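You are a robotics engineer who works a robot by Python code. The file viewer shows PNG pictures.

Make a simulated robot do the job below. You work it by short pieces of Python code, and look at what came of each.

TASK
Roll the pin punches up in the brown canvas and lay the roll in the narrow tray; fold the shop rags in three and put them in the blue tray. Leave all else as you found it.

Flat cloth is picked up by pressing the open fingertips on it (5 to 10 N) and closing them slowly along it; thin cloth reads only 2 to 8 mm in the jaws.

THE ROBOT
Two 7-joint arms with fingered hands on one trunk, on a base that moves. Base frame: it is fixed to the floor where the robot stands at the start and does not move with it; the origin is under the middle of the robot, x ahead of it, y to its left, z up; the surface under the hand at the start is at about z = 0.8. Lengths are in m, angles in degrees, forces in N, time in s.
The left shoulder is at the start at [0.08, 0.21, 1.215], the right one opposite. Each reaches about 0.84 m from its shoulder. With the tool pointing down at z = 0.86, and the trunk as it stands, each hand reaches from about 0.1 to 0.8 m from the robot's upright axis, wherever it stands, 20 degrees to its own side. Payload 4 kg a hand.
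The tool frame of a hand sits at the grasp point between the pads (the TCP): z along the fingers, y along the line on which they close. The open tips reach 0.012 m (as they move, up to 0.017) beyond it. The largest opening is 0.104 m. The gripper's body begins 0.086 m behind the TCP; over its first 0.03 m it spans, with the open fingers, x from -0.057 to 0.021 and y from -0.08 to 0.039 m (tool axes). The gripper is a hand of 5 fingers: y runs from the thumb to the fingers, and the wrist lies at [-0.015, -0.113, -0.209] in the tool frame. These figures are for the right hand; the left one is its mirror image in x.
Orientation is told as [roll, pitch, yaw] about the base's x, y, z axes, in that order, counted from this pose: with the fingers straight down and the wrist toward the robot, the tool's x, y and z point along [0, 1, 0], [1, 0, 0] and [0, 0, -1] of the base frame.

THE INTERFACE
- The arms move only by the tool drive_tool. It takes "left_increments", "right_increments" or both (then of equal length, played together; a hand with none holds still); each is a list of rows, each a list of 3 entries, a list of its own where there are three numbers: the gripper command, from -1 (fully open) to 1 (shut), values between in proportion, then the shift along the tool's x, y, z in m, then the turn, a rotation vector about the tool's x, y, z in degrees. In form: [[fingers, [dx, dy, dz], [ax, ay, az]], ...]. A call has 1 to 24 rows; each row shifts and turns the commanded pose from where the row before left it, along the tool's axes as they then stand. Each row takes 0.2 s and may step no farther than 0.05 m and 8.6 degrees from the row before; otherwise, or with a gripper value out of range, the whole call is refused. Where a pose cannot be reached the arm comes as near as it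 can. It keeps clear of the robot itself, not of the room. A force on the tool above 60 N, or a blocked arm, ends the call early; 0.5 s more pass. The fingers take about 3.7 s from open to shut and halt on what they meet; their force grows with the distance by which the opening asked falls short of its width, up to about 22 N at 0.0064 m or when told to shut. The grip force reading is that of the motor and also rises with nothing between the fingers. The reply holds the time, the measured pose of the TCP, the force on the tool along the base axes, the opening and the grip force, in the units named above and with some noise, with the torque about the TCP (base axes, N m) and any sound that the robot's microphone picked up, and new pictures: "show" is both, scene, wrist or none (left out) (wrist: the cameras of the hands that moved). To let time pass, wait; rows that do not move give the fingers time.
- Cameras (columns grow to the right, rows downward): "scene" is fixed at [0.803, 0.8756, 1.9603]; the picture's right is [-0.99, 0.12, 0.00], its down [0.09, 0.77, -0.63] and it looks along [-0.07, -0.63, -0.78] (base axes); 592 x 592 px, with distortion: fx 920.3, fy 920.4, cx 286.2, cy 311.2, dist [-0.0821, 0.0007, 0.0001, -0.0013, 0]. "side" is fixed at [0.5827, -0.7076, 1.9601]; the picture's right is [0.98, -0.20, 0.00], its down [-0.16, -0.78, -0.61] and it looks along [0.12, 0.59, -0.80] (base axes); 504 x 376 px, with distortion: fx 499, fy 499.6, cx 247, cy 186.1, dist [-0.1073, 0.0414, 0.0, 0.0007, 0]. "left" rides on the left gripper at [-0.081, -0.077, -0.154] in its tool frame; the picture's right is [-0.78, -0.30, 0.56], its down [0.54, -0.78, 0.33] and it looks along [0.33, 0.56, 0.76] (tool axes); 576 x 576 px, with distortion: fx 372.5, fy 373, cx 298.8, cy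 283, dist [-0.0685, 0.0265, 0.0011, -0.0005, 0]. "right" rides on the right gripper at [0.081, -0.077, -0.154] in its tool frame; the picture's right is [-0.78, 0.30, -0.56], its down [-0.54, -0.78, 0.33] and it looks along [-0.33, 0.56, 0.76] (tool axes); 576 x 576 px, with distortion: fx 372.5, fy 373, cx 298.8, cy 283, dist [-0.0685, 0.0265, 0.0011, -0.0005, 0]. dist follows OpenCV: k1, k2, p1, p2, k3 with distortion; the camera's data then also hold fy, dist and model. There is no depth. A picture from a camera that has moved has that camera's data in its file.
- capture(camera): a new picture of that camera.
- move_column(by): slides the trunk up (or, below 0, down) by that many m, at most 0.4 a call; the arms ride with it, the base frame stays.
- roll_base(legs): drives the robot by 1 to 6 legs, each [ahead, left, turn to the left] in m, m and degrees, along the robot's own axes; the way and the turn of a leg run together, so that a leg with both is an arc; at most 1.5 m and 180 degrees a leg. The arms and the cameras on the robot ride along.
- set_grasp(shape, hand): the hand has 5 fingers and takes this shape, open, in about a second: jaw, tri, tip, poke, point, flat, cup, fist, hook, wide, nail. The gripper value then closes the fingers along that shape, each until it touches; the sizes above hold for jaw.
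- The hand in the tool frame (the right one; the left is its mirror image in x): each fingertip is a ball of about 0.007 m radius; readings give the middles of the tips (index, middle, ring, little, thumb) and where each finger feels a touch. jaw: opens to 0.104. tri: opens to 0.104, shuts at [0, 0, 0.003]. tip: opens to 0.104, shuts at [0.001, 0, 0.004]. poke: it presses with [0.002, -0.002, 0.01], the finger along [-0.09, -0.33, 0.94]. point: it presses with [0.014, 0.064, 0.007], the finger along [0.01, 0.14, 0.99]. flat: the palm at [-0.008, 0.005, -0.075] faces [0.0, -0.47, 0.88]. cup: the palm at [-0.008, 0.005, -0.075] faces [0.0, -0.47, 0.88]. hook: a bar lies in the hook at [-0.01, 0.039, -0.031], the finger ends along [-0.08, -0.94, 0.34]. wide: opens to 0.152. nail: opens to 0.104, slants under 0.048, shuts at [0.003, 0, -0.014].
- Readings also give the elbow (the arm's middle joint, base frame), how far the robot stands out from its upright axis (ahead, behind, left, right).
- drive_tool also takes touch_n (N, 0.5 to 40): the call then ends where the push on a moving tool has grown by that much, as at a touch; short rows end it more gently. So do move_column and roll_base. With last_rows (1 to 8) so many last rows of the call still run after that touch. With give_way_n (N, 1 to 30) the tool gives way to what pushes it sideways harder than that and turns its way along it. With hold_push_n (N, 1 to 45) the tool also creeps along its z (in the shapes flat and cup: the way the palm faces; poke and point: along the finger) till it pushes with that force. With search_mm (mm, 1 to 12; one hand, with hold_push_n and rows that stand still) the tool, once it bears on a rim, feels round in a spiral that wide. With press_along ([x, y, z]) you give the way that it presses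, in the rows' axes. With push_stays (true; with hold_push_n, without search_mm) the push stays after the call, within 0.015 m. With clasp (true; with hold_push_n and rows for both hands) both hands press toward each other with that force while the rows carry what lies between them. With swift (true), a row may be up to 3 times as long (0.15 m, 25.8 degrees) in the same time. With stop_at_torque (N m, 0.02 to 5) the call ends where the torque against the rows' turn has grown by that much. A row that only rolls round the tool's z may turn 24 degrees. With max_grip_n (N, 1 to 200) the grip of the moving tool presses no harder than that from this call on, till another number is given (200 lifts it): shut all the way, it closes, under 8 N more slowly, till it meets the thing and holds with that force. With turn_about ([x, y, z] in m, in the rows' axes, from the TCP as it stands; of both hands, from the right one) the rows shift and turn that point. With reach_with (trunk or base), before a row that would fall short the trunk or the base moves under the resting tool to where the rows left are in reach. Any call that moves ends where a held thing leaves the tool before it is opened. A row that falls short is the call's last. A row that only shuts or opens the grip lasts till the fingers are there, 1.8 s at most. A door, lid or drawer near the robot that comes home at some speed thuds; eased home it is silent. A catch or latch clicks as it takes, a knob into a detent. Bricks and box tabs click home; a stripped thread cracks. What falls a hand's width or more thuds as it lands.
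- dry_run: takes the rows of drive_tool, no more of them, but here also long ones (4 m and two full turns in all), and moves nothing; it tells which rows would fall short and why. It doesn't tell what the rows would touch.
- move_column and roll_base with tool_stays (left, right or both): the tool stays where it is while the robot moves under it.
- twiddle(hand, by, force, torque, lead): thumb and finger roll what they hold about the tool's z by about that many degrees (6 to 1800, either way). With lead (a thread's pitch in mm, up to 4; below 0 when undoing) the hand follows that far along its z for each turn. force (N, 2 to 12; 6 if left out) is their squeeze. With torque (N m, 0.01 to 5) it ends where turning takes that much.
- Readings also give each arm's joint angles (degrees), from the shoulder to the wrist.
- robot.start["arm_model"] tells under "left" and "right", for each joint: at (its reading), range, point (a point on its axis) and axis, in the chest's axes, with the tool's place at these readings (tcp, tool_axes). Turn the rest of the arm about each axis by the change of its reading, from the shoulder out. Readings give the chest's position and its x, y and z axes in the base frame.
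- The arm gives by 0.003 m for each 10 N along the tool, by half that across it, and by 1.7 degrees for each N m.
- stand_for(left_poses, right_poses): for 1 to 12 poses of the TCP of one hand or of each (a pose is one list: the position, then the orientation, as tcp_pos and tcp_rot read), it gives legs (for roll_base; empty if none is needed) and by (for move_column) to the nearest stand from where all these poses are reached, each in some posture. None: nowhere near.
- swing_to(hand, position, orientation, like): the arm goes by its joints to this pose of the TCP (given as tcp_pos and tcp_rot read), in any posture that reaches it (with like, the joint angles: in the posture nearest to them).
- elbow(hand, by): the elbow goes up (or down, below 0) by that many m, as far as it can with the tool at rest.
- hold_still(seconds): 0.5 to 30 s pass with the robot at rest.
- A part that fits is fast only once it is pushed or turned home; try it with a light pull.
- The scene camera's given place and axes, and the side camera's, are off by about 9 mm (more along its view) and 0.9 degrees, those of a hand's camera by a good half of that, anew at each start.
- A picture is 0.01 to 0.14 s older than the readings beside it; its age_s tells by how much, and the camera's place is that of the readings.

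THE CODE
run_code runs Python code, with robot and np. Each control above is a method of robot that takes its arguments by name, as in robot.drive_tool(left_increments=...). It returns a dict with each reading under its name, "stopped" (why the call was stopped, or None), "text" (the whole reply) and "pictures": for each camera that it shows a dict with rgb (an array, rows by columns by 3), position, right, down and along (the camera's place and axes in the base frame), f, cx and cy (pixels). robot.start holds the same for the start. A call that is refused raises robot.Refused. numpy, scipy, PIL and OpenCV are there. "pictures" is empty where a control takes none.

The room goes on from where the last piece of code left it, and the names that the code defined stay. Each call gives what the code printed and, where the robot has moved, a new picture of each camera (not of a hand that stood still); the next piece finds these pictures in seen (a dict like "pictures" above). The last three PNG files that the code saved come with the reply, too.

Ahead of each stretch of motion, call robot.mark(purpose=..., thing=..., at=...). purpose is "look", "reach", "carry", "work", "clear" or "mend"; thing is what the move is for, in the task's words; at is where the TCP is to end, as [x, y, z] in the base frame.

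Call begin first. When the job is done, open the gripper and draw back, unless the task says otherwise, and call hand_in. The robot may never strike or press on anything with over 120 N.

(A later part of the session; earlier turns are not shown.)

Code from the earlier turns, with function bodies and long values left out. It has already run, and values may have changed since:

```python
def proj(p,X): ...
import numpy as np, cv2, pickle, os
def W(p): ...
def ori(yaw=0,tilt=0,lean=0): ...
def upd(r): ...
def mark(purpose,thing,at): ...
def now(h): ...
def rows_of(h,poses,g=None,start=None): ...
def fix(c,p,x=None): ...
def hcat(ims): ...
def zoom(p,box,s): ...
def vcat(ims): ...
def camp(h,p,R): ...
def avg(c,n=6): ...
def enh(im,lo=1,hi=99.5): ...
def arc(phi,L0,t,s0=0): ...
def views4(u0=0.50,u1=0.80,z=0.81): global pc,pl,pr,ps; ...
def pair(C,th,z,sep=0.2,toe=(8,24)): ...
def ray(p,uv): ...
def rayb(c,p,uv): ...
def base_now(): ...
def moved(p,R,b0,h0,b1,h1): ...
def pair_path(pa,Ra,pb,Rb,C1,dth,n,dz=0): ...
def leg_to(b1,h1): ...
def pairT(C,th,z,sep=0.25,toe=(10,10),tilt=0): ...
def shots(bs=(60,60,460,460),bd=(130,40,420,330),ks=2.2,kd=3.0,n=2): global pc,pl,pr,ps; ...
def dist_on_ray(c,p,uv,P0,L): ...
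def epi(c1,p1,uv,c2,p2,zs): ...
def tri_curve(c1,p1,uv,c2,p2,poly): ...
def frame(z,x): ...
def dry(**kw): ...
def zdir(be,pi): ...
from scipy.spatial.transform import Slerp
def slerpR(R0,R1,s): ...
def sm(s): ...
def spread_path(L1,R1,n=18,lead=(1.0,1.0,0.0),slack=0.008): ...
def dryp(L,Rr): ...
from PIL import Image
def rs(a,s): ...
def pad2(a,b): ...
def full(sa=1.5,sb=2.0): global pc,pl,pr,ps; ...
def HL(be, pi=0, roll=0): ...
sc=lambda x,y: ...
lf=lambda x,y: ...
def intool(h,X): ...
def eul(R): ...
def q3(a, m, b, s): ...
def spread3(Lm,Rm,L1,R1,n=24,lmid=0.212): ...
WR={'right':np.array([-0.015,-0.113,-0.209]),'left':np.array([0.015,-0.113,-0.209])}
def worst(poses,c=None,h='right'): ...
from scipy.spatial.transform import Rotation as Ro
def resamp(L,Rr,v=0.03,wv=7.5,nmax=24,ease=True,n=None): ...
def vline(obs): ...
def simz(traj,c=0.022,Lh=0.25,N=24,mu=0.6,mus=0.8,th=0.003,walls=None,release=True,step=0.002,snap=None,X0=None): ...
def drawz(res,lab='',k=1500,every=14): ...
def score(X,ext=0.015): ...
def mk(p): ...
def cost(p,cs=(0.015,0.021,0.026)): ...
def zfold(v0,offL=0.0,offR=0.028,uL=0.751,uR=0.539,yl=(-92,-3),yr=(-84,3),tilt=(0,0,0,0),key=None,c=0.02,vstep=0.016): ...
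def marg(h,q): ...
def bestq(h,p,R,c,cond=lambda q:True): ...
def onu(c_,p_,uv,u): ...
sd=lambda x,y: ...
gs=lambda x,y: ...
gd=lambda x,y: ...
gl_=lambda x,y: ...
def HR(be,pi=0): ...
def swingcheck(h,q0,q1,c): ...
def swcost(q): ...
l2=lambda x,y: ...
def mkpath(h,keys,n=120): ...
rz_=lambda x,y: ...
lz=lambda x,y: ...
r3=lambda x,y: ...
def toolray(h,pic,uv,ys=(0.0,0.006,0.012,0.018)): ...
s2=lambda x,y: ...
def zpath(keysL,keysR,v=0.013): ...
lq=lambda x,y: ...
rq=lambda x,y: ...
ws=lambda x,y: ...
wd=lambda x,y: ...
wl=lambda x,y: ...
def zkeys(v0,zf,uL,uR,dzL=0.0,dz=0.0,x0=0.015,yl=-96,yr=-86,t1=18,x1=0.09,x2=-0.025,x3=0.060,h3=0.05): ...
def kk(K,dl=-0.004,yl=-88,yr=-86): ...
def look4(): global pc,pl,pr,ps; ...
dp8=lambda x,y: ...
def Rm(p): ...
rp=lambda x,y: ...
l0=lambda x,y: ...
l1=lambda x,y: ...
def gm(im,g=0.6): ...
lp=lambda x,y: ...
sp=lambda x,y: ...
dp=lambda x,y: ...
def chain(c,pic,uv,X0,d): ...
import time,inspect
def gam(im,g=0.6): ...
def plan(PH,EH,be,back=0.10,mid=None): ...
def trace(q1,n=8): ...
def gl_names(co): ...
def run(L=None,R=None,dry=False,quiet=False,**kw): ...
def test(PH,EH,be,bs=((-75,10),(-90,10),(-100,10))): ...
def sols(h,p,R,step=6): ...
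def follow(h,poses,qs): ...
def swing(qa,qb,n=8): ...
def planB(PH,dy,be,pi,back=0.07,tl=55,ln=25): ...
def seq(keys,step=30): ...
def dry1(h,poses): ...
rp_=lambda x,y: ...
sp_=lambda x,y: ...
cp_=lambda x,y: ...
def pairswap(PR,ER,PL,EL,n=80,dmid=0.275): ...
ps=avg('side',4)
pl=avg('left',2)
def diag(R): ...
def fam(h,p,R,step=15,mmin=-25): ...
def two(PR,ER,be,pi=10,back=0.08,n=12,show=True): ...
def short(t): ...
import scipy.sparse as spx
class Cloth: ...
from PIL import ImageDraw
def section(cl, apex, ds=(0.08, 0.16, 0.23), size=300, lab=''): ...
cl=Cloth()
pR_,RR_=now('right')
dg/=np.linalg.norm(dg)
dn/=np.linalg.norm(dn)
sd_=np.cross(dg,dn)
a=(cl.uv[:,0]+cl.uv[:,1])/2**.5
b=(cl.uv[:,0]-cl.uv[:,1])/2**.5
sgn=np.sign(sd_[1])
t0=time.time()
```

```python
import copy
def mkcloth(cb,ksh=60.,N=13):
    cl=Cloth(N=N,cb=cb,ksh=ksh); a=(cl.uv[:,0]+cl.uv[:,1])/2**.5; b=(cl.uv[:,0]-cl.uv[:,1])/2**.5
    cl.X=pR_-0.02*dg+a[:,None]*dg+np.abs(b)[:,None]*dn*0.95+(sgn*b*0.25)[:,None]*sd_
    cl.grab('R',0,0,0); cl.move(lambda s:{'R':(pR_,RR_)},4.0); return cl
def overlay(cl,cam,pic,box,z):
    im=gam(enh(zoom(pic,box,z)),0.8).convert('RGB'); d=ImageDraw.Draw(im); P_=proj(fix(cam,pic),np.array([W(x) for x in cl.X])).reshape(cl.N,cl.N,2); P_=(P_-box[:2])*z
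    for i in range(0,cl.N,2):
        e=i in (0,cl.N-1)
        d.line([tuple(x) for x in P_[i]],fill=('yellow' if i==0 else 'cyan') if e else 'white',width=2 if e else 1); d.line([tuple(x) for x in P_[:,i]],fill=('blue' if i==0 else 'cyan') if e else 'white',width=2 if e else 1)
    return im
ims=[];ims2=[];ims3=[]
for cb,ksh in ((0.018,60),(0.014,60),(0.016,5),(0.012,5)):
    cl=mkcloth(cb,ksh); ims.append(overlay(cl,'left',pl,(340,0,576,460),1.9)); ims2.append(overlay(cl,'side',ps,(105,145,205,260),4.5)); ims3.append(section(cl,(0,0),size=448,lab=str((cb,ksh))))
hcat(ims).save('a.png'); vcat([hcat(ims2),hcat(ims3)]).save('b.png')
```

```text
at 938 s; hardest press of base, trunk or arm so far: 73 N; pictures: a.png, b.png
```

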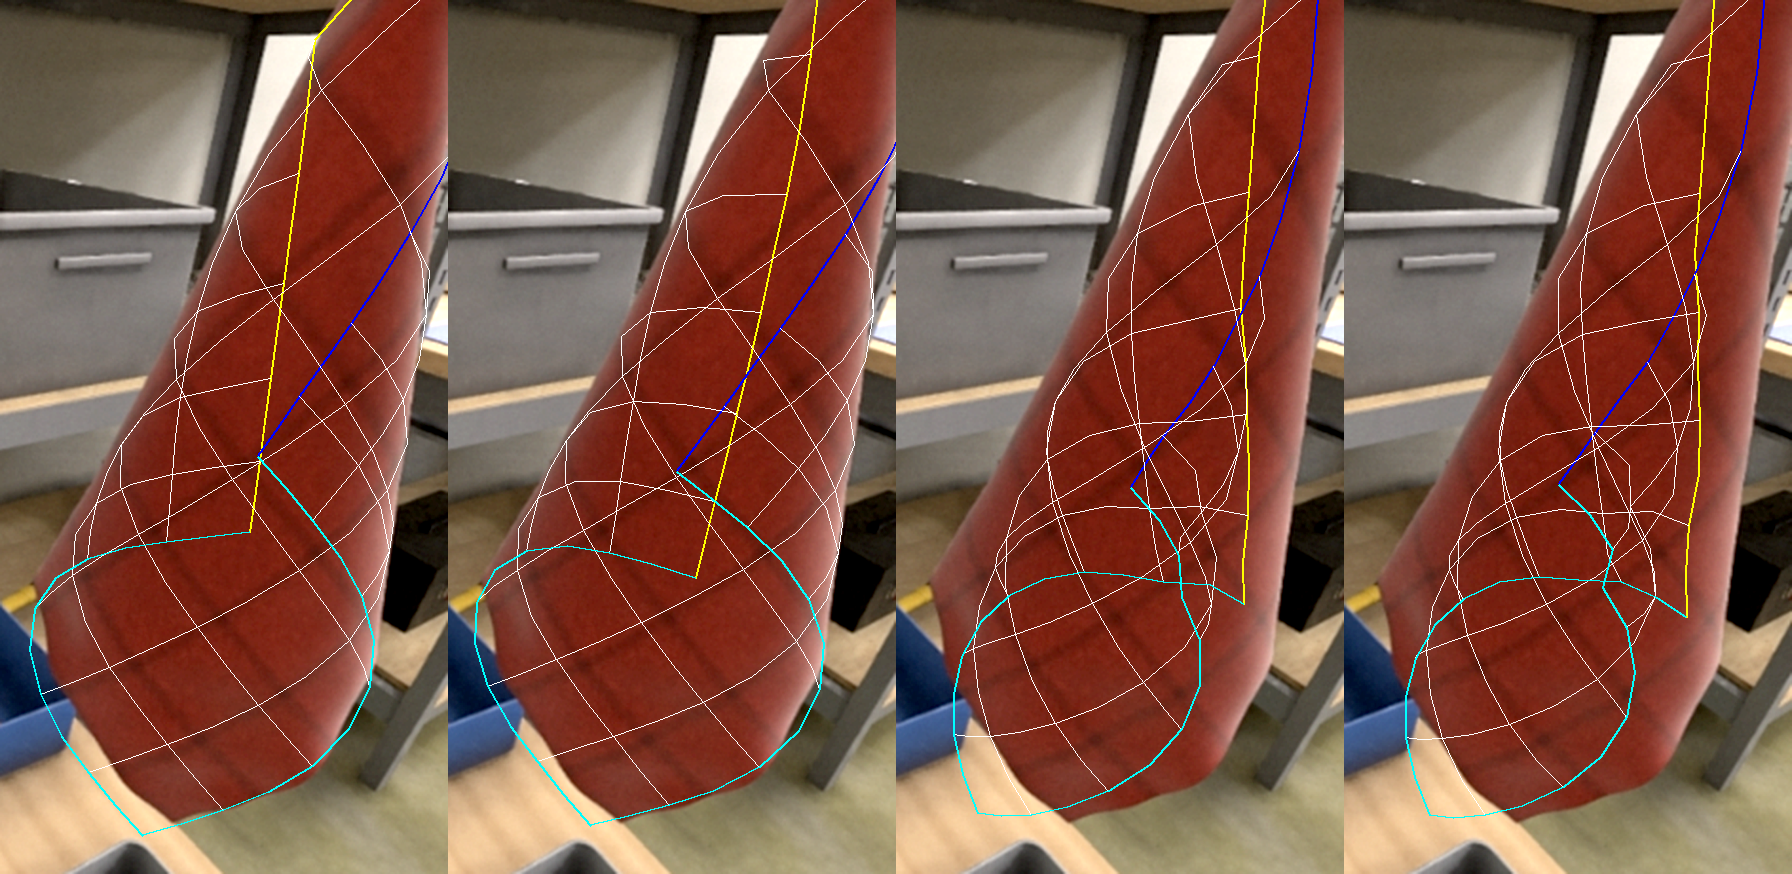

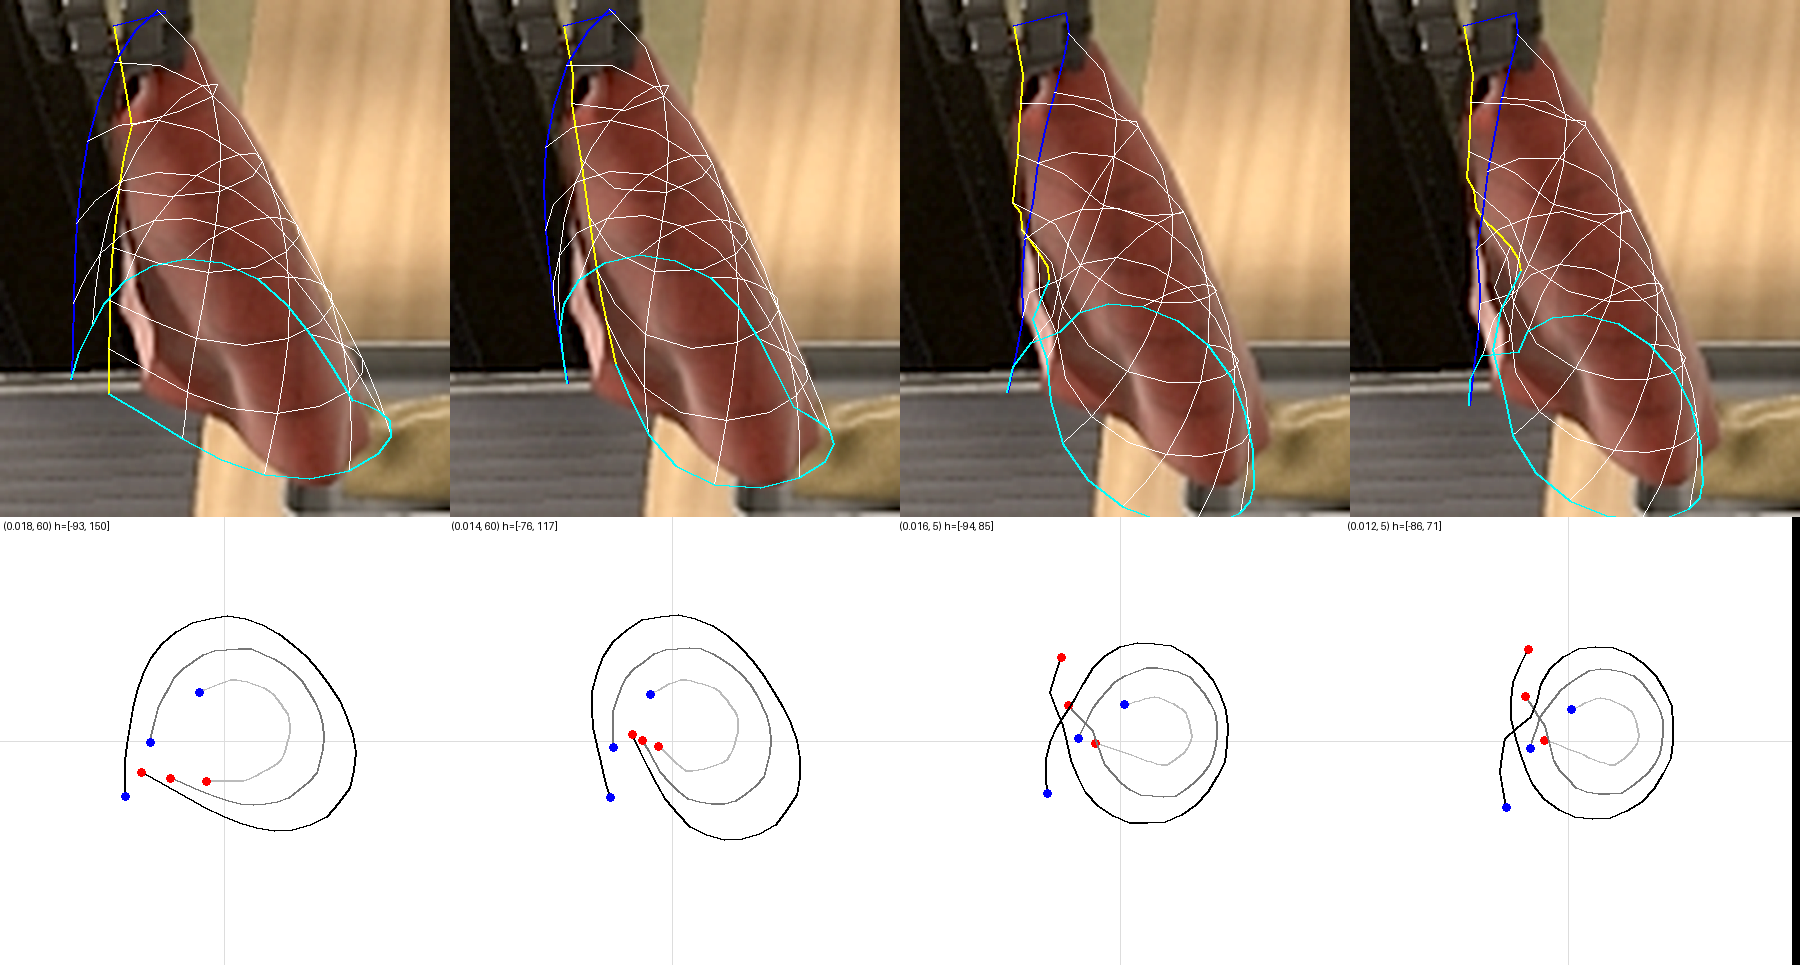

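```python
base=mkcloth(0.014,60)
def simkeys(cl,keys,T=3.0,settle=1.5,name='R'):
    # keys: list of (p,R), first is the start
    cst=np.r_[0,np.cumsum([max(np.linalg.norm(np.array(b[0])-a[0])/0.03,np.degrees(np.linalg.norm(Ro.from_matrix(a[1].T@b[1]).as_rotvec()))/7)+1e-9 for a,b in zip(keys[:-1],keys[1:])])]
    n=int(cst[-1]*0.2/cl.dt)+2; t=np.linspace(0,cst[-1],n); Rs=Slerp(cst,Ro.from_matrix([k[1] for k in keys]))(t).as_matrix(); Ps=np.array([np.interp(t,cst,[k[0][i] for k in keys]) for i in range(3)]).T
    for p,R in zip(Ps,Rs): cl.step({name:(p,R)})
    for i in range(int(settle/cl.dt)): cl.step({name:keys[-1]})
    return cl
ims=[]
for E_ in ((-95,40,-35),(-120,50,-10),(-150,10,-20),(-115,30,-30),(-90,70,-45),(-100,70,0),(-60,0,-45),(-40,-20,-45),(-35,25,20),(-60,25,-70),(-90,40,-70),(-60,60,-45)):
    cl=simkeys(copy.deepcopy(base),[(pR_,RR_),(pR_,ori(*E_))]); ims.append(section(cl,(0,0),size=300,lab=str(E_)))
vcat([hcat(ims[:6]),hcat(ims[6:])]).save('a.png')
ax=-WR['right']/np.linalg.norm(WR['right']); ims=[]
for E_ in ((-60,25,-10),(-45,45,0),(-70,0,0)):
    cl=simkeys(copy.deepcopy(base),[(pR_,RR_),(pR_,ori(*E_))]); Rc=ori(*E_); row=[]
    for a in range(1,7):
        Rn=Rc@Ro.from_rotvec(ax*np.radians(50)).as_matrix(); simkeys(cl,[(pR_,Rc),(pR_,Rn)],settle=0.8); Rc=Rn; row.append(section(cl,(0,0),size=300,lab=str(E_)+' sup '+str(50*a)))
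    ims.append(hcat(row))
vcat(ims).save('b.png')
```

```text
at 938 s; hardest press of base, trunk or arm so far: 73 N; pictures: a.png, b.png
```

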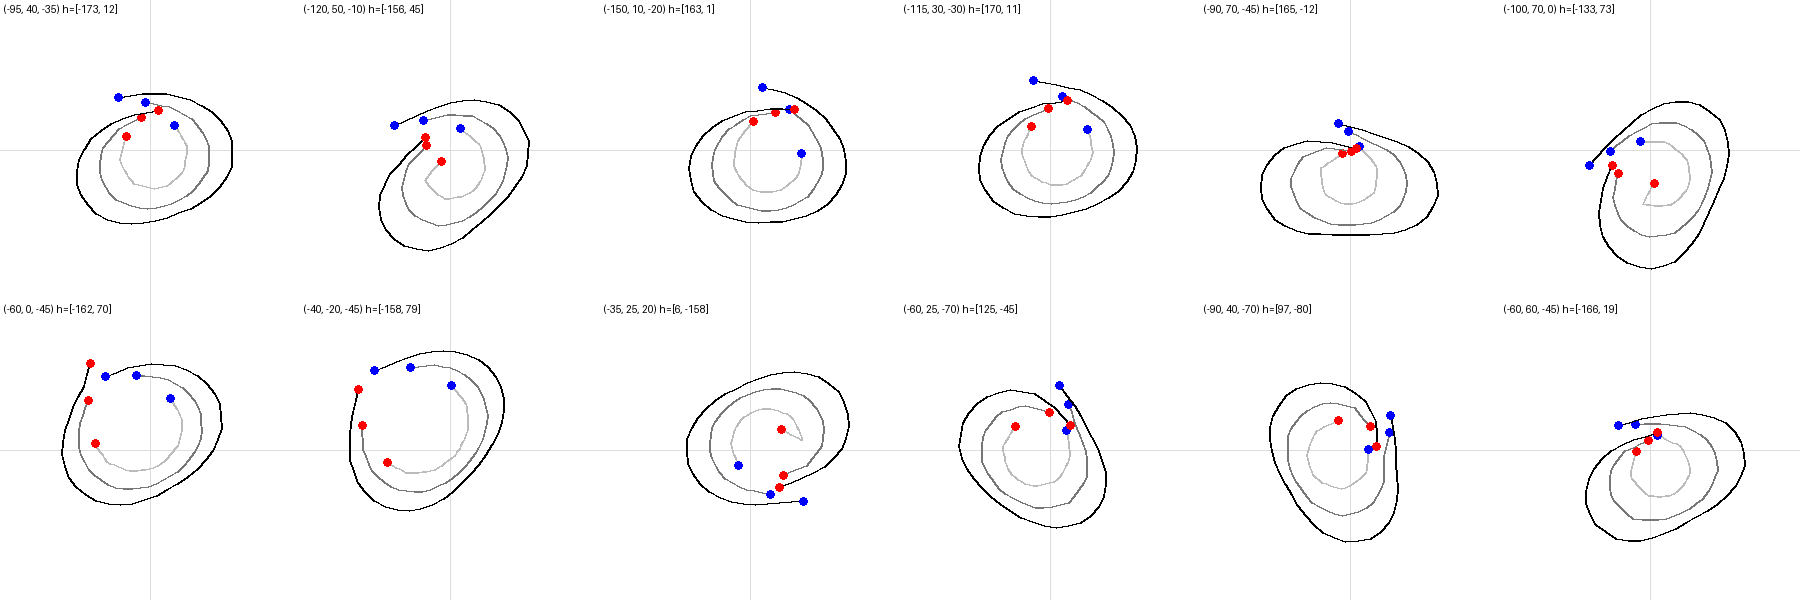

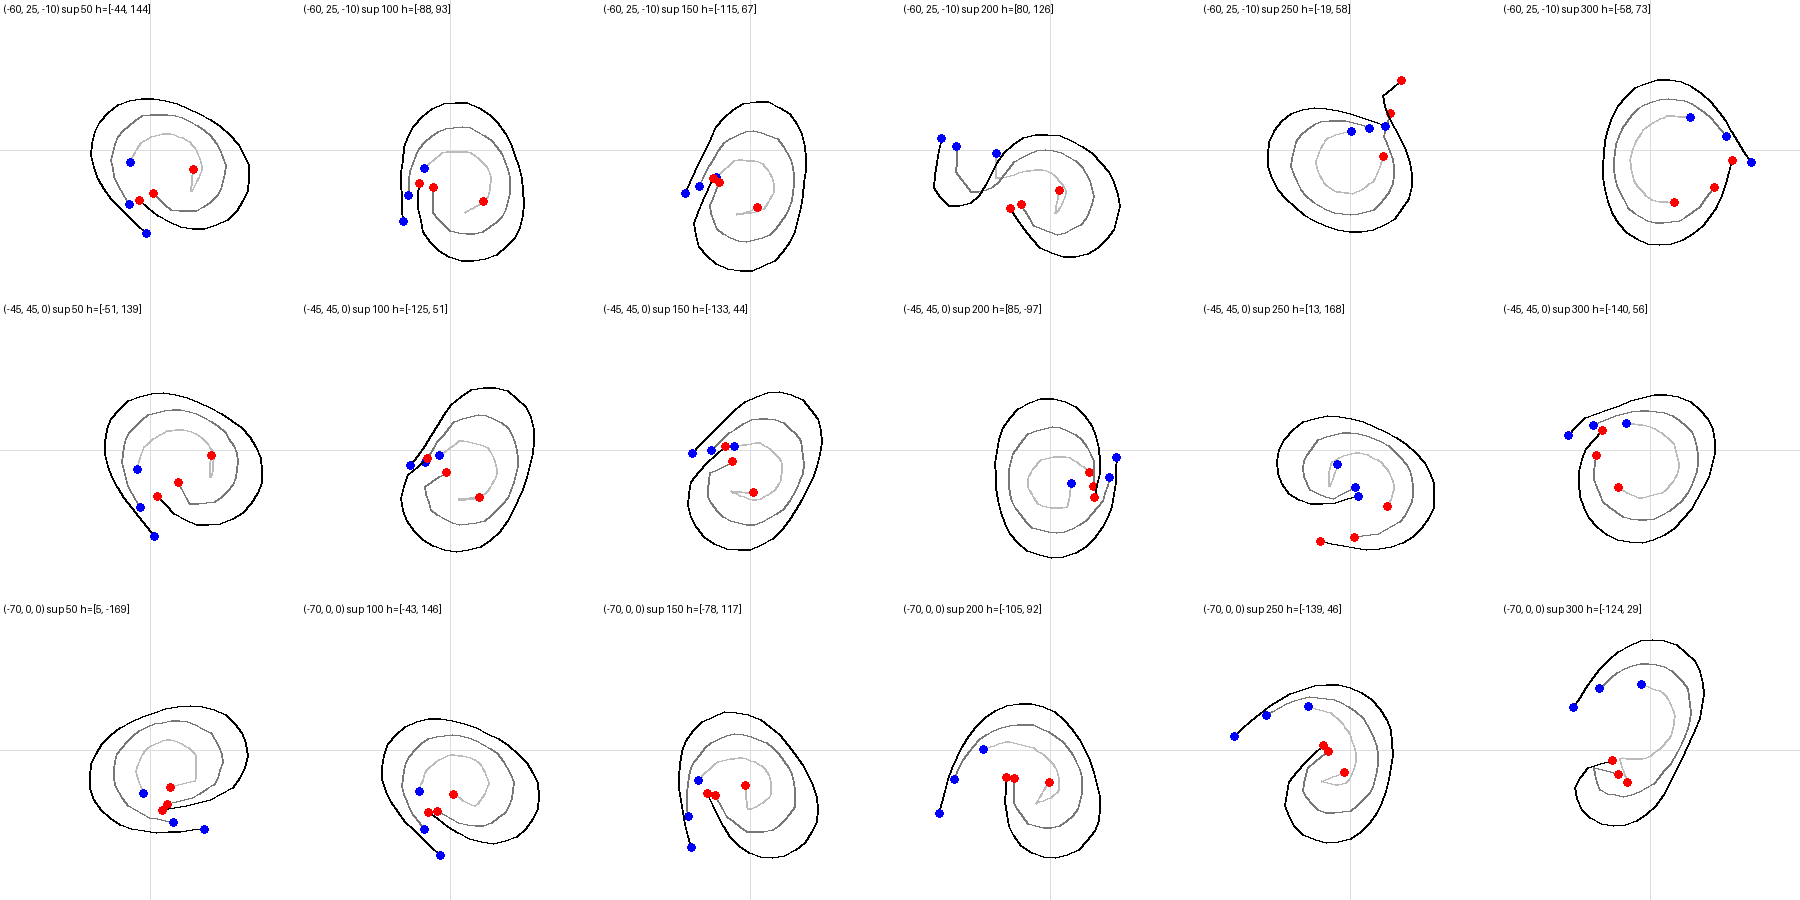

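```python
from scipy.interpolate import RegularGridInterpolator as RI
def cornerinfo(cl):
    G=cl.G(); k=G[-1,0]; e_up=G[-2,0]-k; e_b=G[-1,1]-k; e_up/=np.linalg.norm(e_up); e_b/=np.linalg.norm(e_b)
    h=np.degrees(np.arctan2(-e_b[1],-e_b[0])); gap=np.linalg.norm(G[:,6:].reshape(-1,3)-k,axis=1).min()
    return k,e_up,e_b,h,gap
cands=[(y,t,l) for y in (-40,-60,-80,-100) for t in (-30,-10,10,30) for l in (-60,-80)]
res=[]
for E_ in cands:
    cl=simkeys(copy.deepcopy(base),[(pR_,RR_),(pR_,ori(*E_))]); k,eu,eb,h,gap=cornerinfo(cl)
    if -20<h<115:
        fe=[short(dry1('right',mkpath('right',[(P_,E_)],n=10)))[:34] for P_ in ([0.34,-0.10,1.265],[0.24,-0.08,1.265])]
        print(E_,'h',round(h),'gap',round(gap,3),(k-pR_).round(3),fe)
```

```text
(-40, -30, -80) h -3 gap 0.056 [-0.009  0.067 -0.238] ['r row 5: joint 5, 7 at its end (1 ', 'r row 5: joint 5, 7 at its end (1 ']
(-40, -10, -80) h 37 gap 0.075 [-0.014  0.082 -0.237] ['r row 7: joint 5, 7 at its end (1 ', 'r row 6: joint 5, 7 at its end (1 ']
(-40, 30, -80) h 92 gap 0.03 [ 0.027  0.051 -0.241] ['OK', 'OK']
(-60, -10, -80) h 17 gap 0.075 [ 0.015  0.082 -0.237] ['r row 8: joint 5, 7 at its end (1 ', 'r row 6: joint 6, 7 at its end (1 ']
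(-60, 10, -80) h 100 gap 0.032 [ 0.027  0.045 -0.244] ['OK', 'r row 9: joint 6, 7 at its end (1 ']
(-60, 30, -80) h 73 gap 0.03 [ 0.043  0.039 -0.241] ['OK', 'OK']
(-80, -10, -80) h -4 gap 0.075 [ 0.042  0.072 -0.237] ['OK', 'r row 6: joint 6, 7 at its end (1 ']
(-80, 10, -80) h 80 gap 0.032 [ 0.041  0.033 -0.244] ['OK', 'OK']
(-80, 30, -80) h 53 gap 0.03 [ 0.054  0.022 -0.241] ['OK', 'OK']
(-100, -10, -60) h 108 gap 0.033 [ 0.037  0.092 -0.221] ['r row 9: joint 4 at its end (1 is ', 'OK']
(-100, 10, -80) h 79 gap 0.033 [ 0.031  0.03  -0.245] ['r row 8: joint 4 at its end (1 is ', 'OK']
(-100, 30, -80) h 33 gap 0.03 [ 0.058  0.002 -0.241] ['r row 8: joint 4 at its end (1 is ', 'OK']
at 938 s; hardest press of base, trunk or arm so far: 73 N; pictures: scene, side
```

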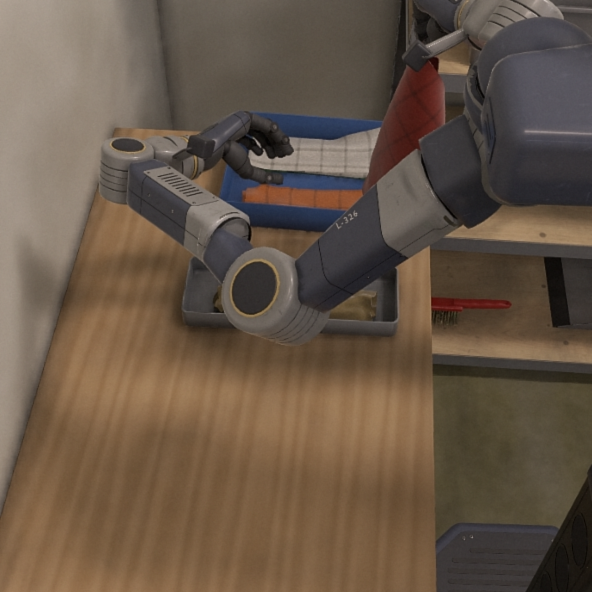

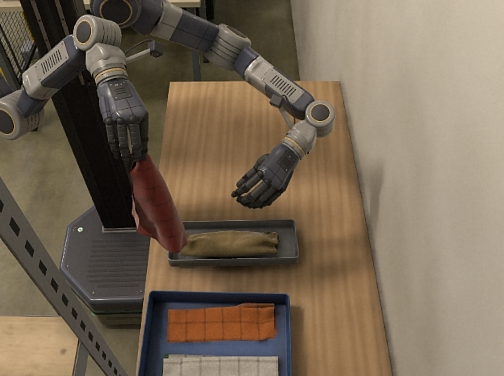

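```python
def both_plan(PR,ER,k,be,pi=10,back=0.08,n=12):
    PR=np.array(PR); Rp=mkpath('right',[(PR,ER)],n=n)
    Rg=HL(be,pi); pg=k-Rg@np.array([0.019,0.004,-0.013]); pL=pg-Rg[:,2]*back
    pa,Ra=now('left'); Lp=[(pa+(pL-pa)*(i+1)/n,slerpR(Ra,Rg,(i+1)/n)) for i in range(n)]
    return Lp,Rp,pg,Rg
ims=[]; PR=np.array([0.35,-0.09,1.265])
for E_ in ((-80,30,-80),(-75,15,-85),(-70,5,-85),(-70,-5,-80),(-75,-10,-80),(-65,20,-90)):
    cl=simkeys(copy.deepcopy(base),[(pR_,RR_),(pR_,ori(*E_))]); k,eu,eb,h,gap=cornerinfo(cl); ims.append(section(cl,(0,0),size=300,lab=str(E_)))
    be=max(h-180,-175); Lp,Rp,pg,Rg=both_plan(PR,E_,k-pR_+PR,be)
    print(E_,round(h),round(gap,3),eu.round(2),eb.round(2),short(dryp(Lp+[(pg,Rg)],Rp+[Rp[-1]])),'cams',np.linalg.norm(pg+Rg@[-0.081,-0.077,-0.154]-PR-ori(*E_)@[0.081,-0.077,-0.154]).round(3))
hcat(ims).save('a.png')
```

```text
(-80, 30, -80) 53 0.03 [-0.06 -0.17  0.98] [-0.6  -0.78 -0.16] OK cams 0.14
(-75, 15, -85) 54 0.036 [-0.1  -0.1   0.99] [-0.58 -0.8  -0.14] OK cams 0.107
(-70, 5, -85) 60 0.037 [-0.11 -0.08  0.99] [-0.5  -0.86 -0.12] l row 13: the arm would meet the robot's body; short by 0.049 m and 0.0  cams 0.107
(-70, -5, -80) 64 0.054 [-0.08 -0.29  0.95] [-0.42 -0.86 -0.29] l row 11: the arm would meet the robot's body; short by 0.009 m and 2.0  | r row 12: joint 5, 6, 7 at its end (1 is at the shoulder); short by 0.01 cams 0.174
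(-75, -10, -80) 1 0.075 [-0.11 -0.2   0.97] [-0.99 -0.02 -0.11] r row 11: joint 5, 6, 7 at its end (1 is at the shoulder); short by 0.00 cams 0.086
(-65, 20, -90) 48 0.034 [-0.1  -0.1   0.99] [-0.67 -0.73 -0.14] OK cams 0.062
at 938 s; hardest press of base, trunk or arm so far: 73 N; pictures: scene, side, a.png
```

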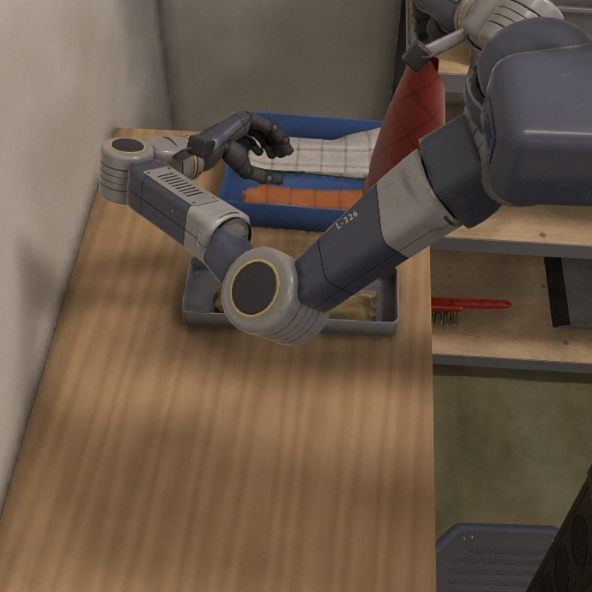

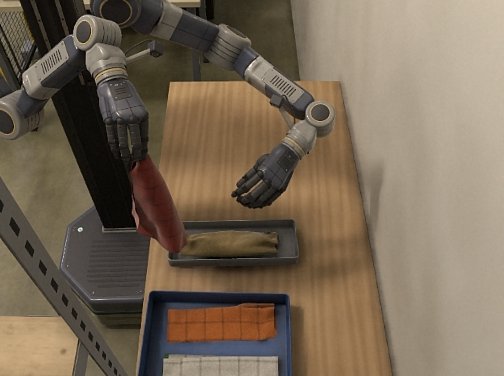

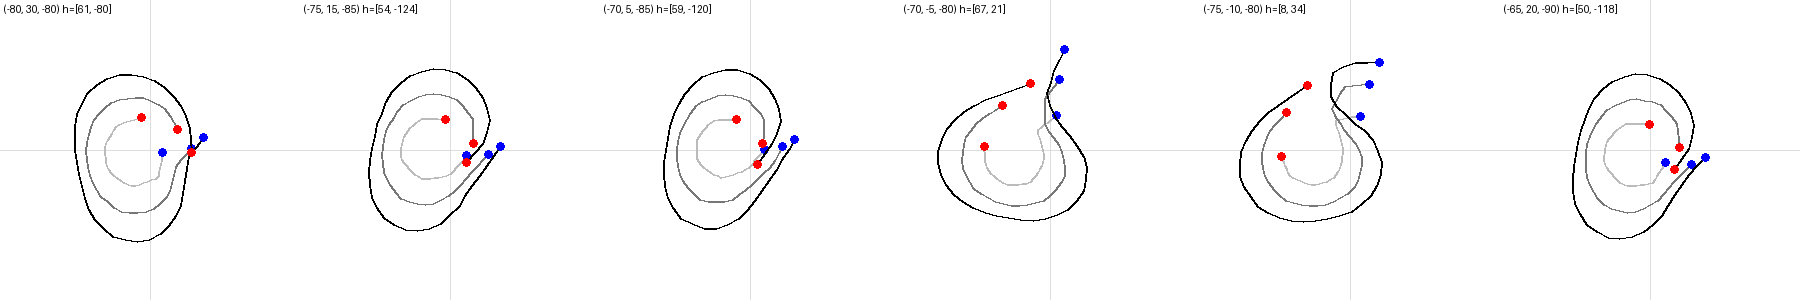

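```python
PR=np.array([0.34,-0.10,1.265]); ER=(-80,-8,-80)
Rp=mkpath('right',[(PR,ER)],n=60); pa,Ra=now('left'); pL=np.array([0.49,0.005,1.035]); RL=HL(-150,8)
Lp=[(pa+(pL-pa)*(i+1)/60,slerpR(Ra,RL,(i+1)/60)) for i in range(60)]
L_,R_=resamp(Lp,Rp,v=0.018,wv=5.5); t=dryp(L_,R_); print(t, worst(R_).min().round(2)); assert t=='OK'
mark('reach','red shop rag',pL)
r=run(rows_of('left',L_),rows_of('right',R_)); assert r['stopped'] is None
upd(robot.hold_still(seconds=1.0)); full()
```

```text
rows 16 load 0.99
OK 0.06
t 943.8 stopped None
  left p [0.4898 0.0054 1.0353] lean,tilt,yaw [-82.1  -0.2 -59.9] F [ 1.   2.9 -3.7] w 0.0292 gf 0.2 q [-23. -24.  46.  89. 114. -50. -22.] el [0.48 0.47 1.12]
  right p [ 0.341  -0.1006  1.2658] lean,tilt,yaw [-79.9  -7.6 -79.8] F [-0.   0.6  1.9] w 0.0 gf 16.1 q [ -71.   87.  101.   26.    4.   88. -172.] el [0.32 0.26 1.38]
  > stops so far: 3
at 947 s; hardest press of base, trunk or arm so far: 73 N; pictures: scene, right, left, side, a.png, b.png
```

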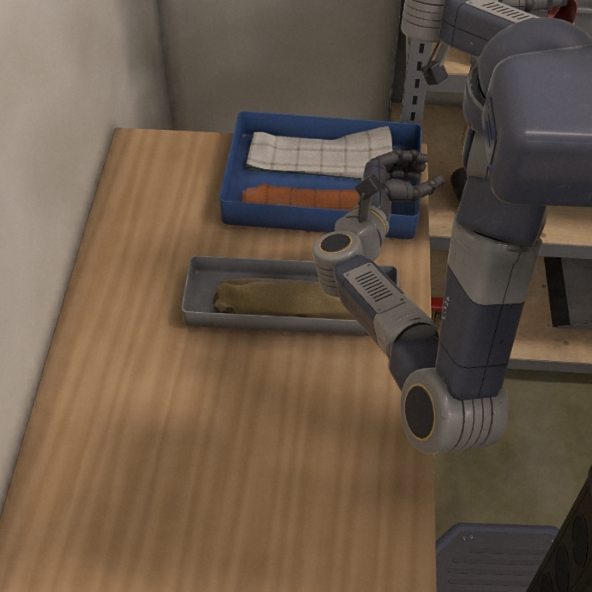

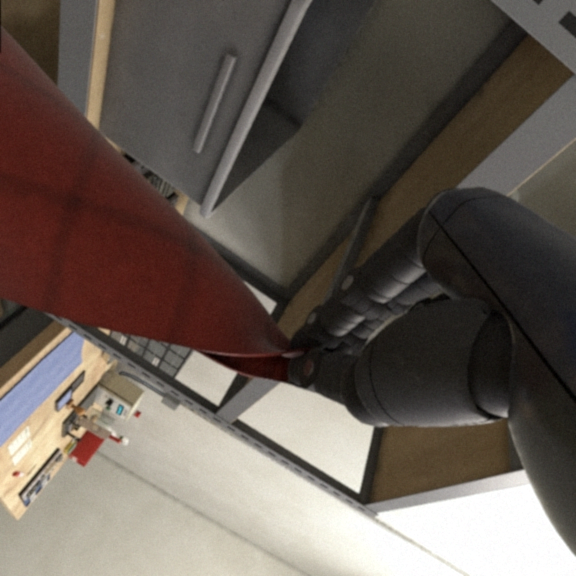

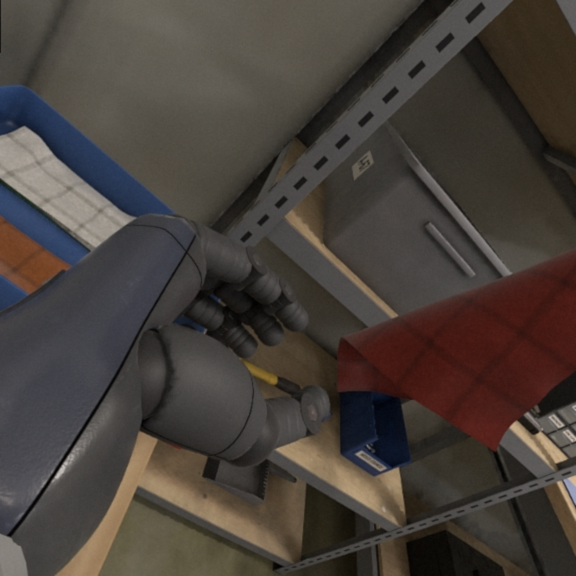

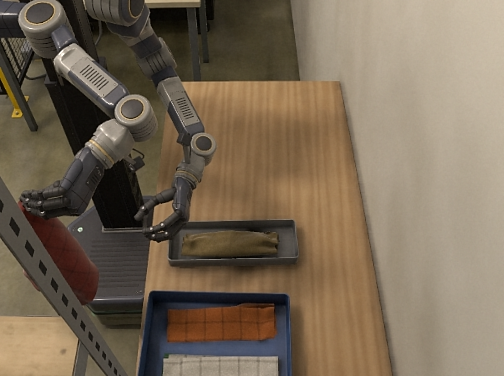

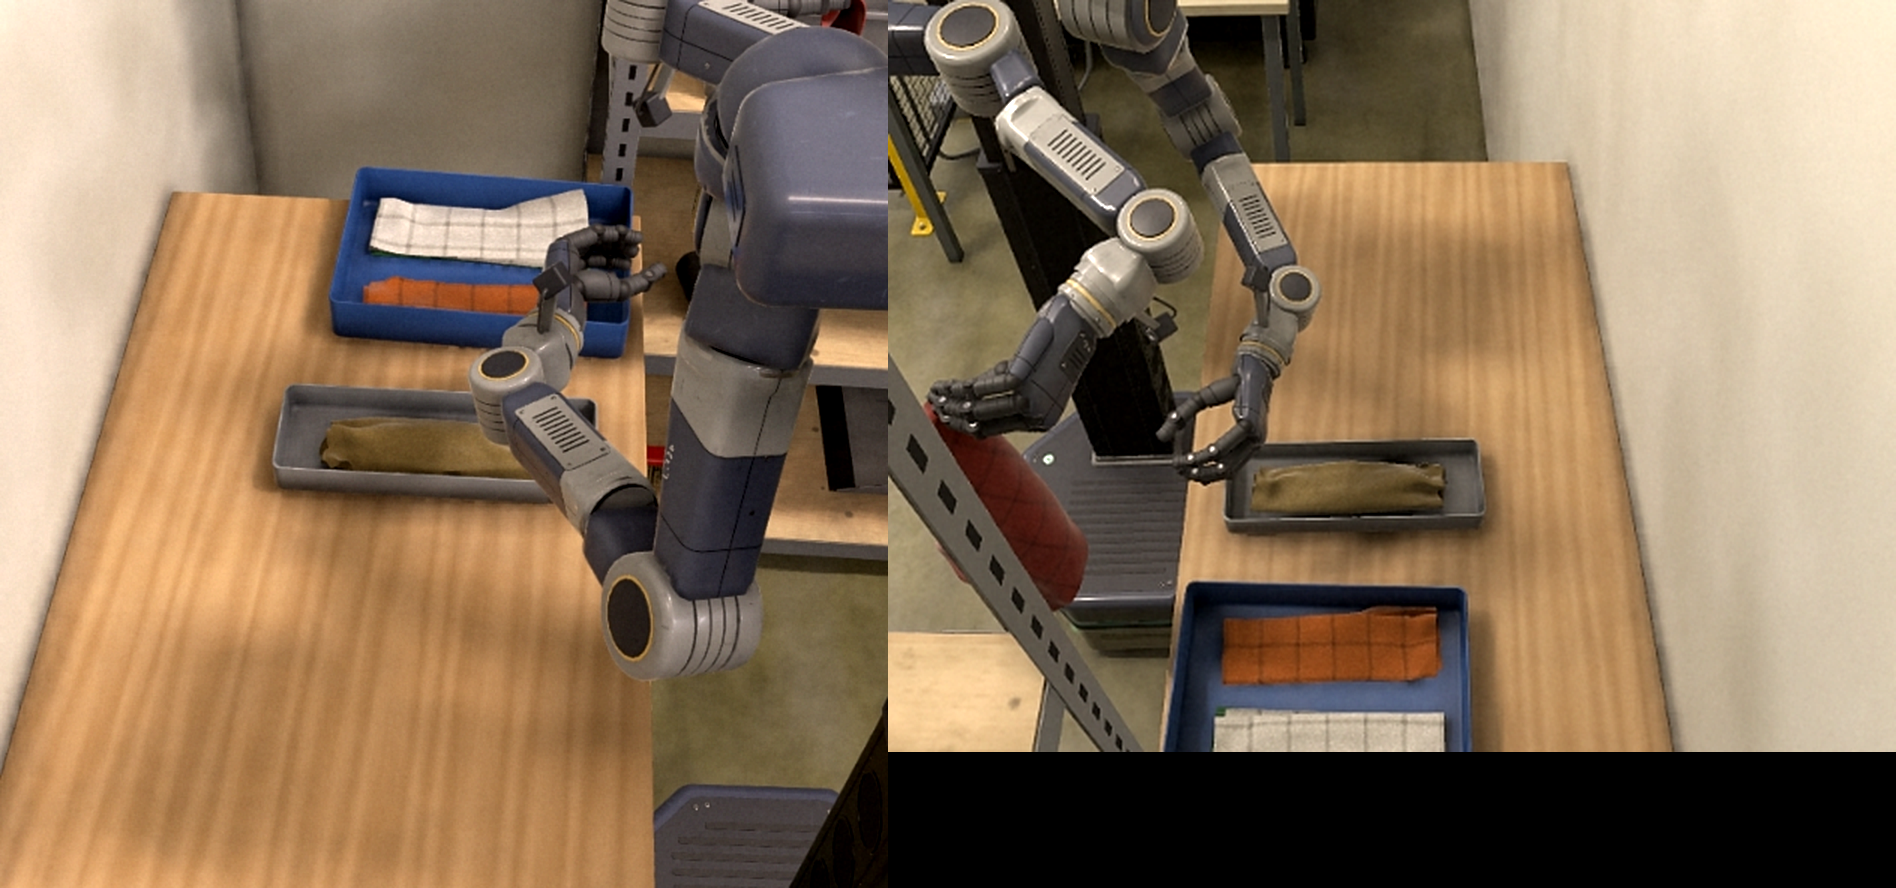

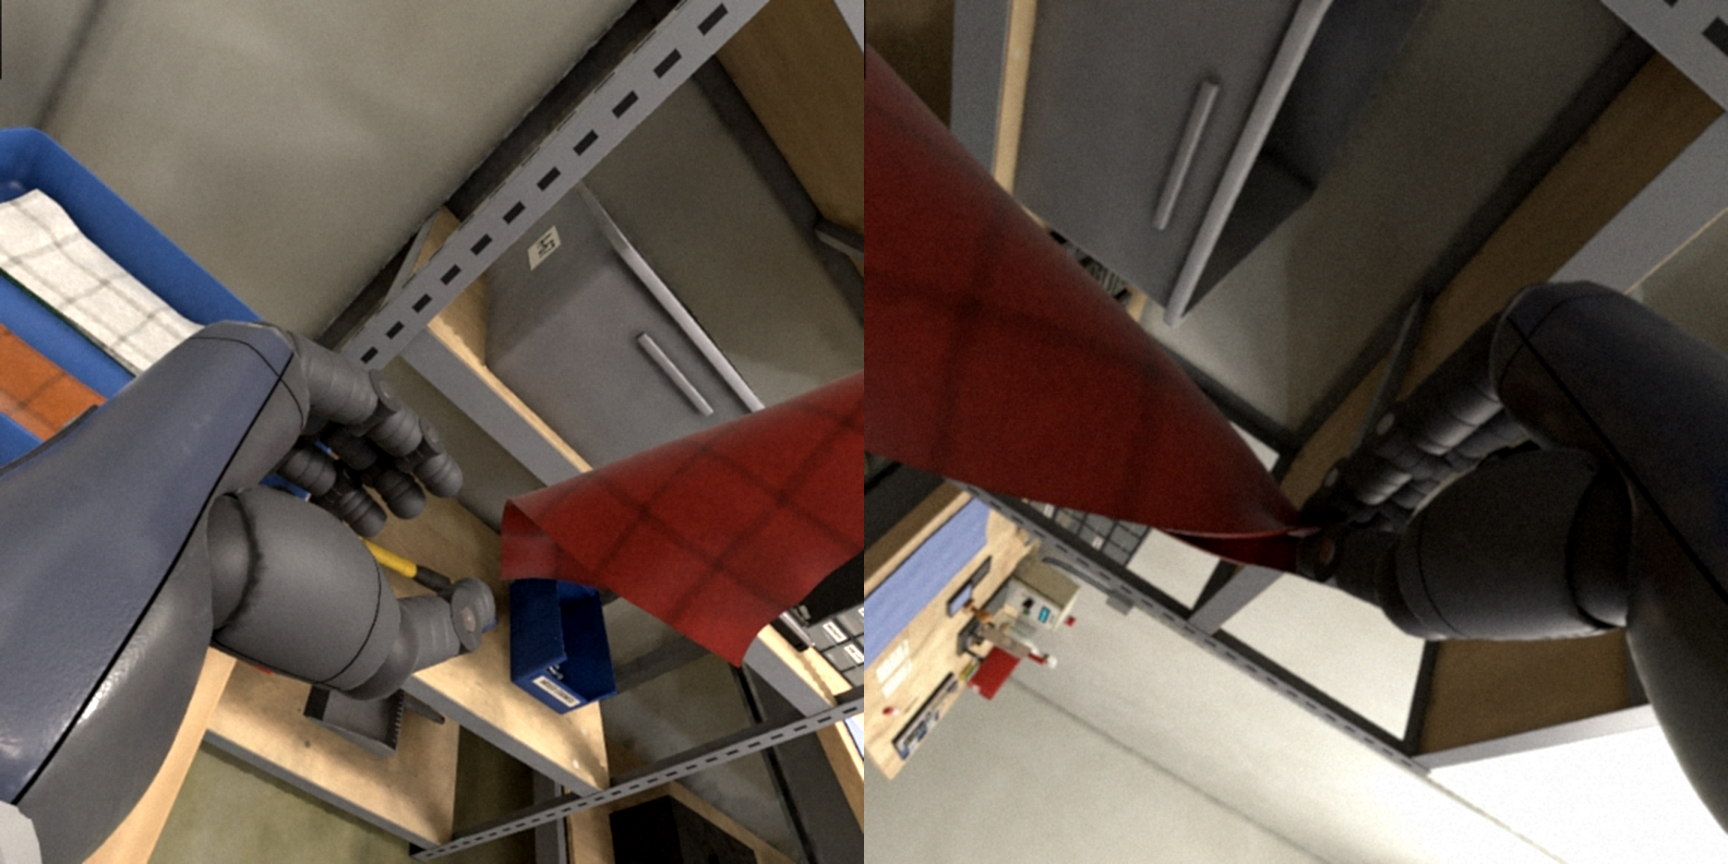

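```python
pl=avg('left',3); pr=avg('right',3); ps=avg('side',3)
hcat([gam(enh(zoom(pl,(320,230,576,470),3.8)),0.7),gam(enh(zoom(ps,(0,185,115,320),7)),0.7)]).save('a.png')
gam(enh(zoom(pr,(0,20,360,420),3)),0.55).save('b.png')
pR2,RR2=now('right'); cl=simkeys(copy.deepcopy(base),[(pR_,RR_),(pR2,RR2)])
hcat([overlay(cl,'left',pl,(280,200,576,500),2),overlay(cl,'right',pr,(0,0,400,450),1.5),overlay(cl,'side',ps,(0,185,130,335),4.5)]).save('c.png')
```

```text
at 949 s; hardest press of base, trunk or arm so far: 73 N; pictures: a.png, b.png, c.png
```

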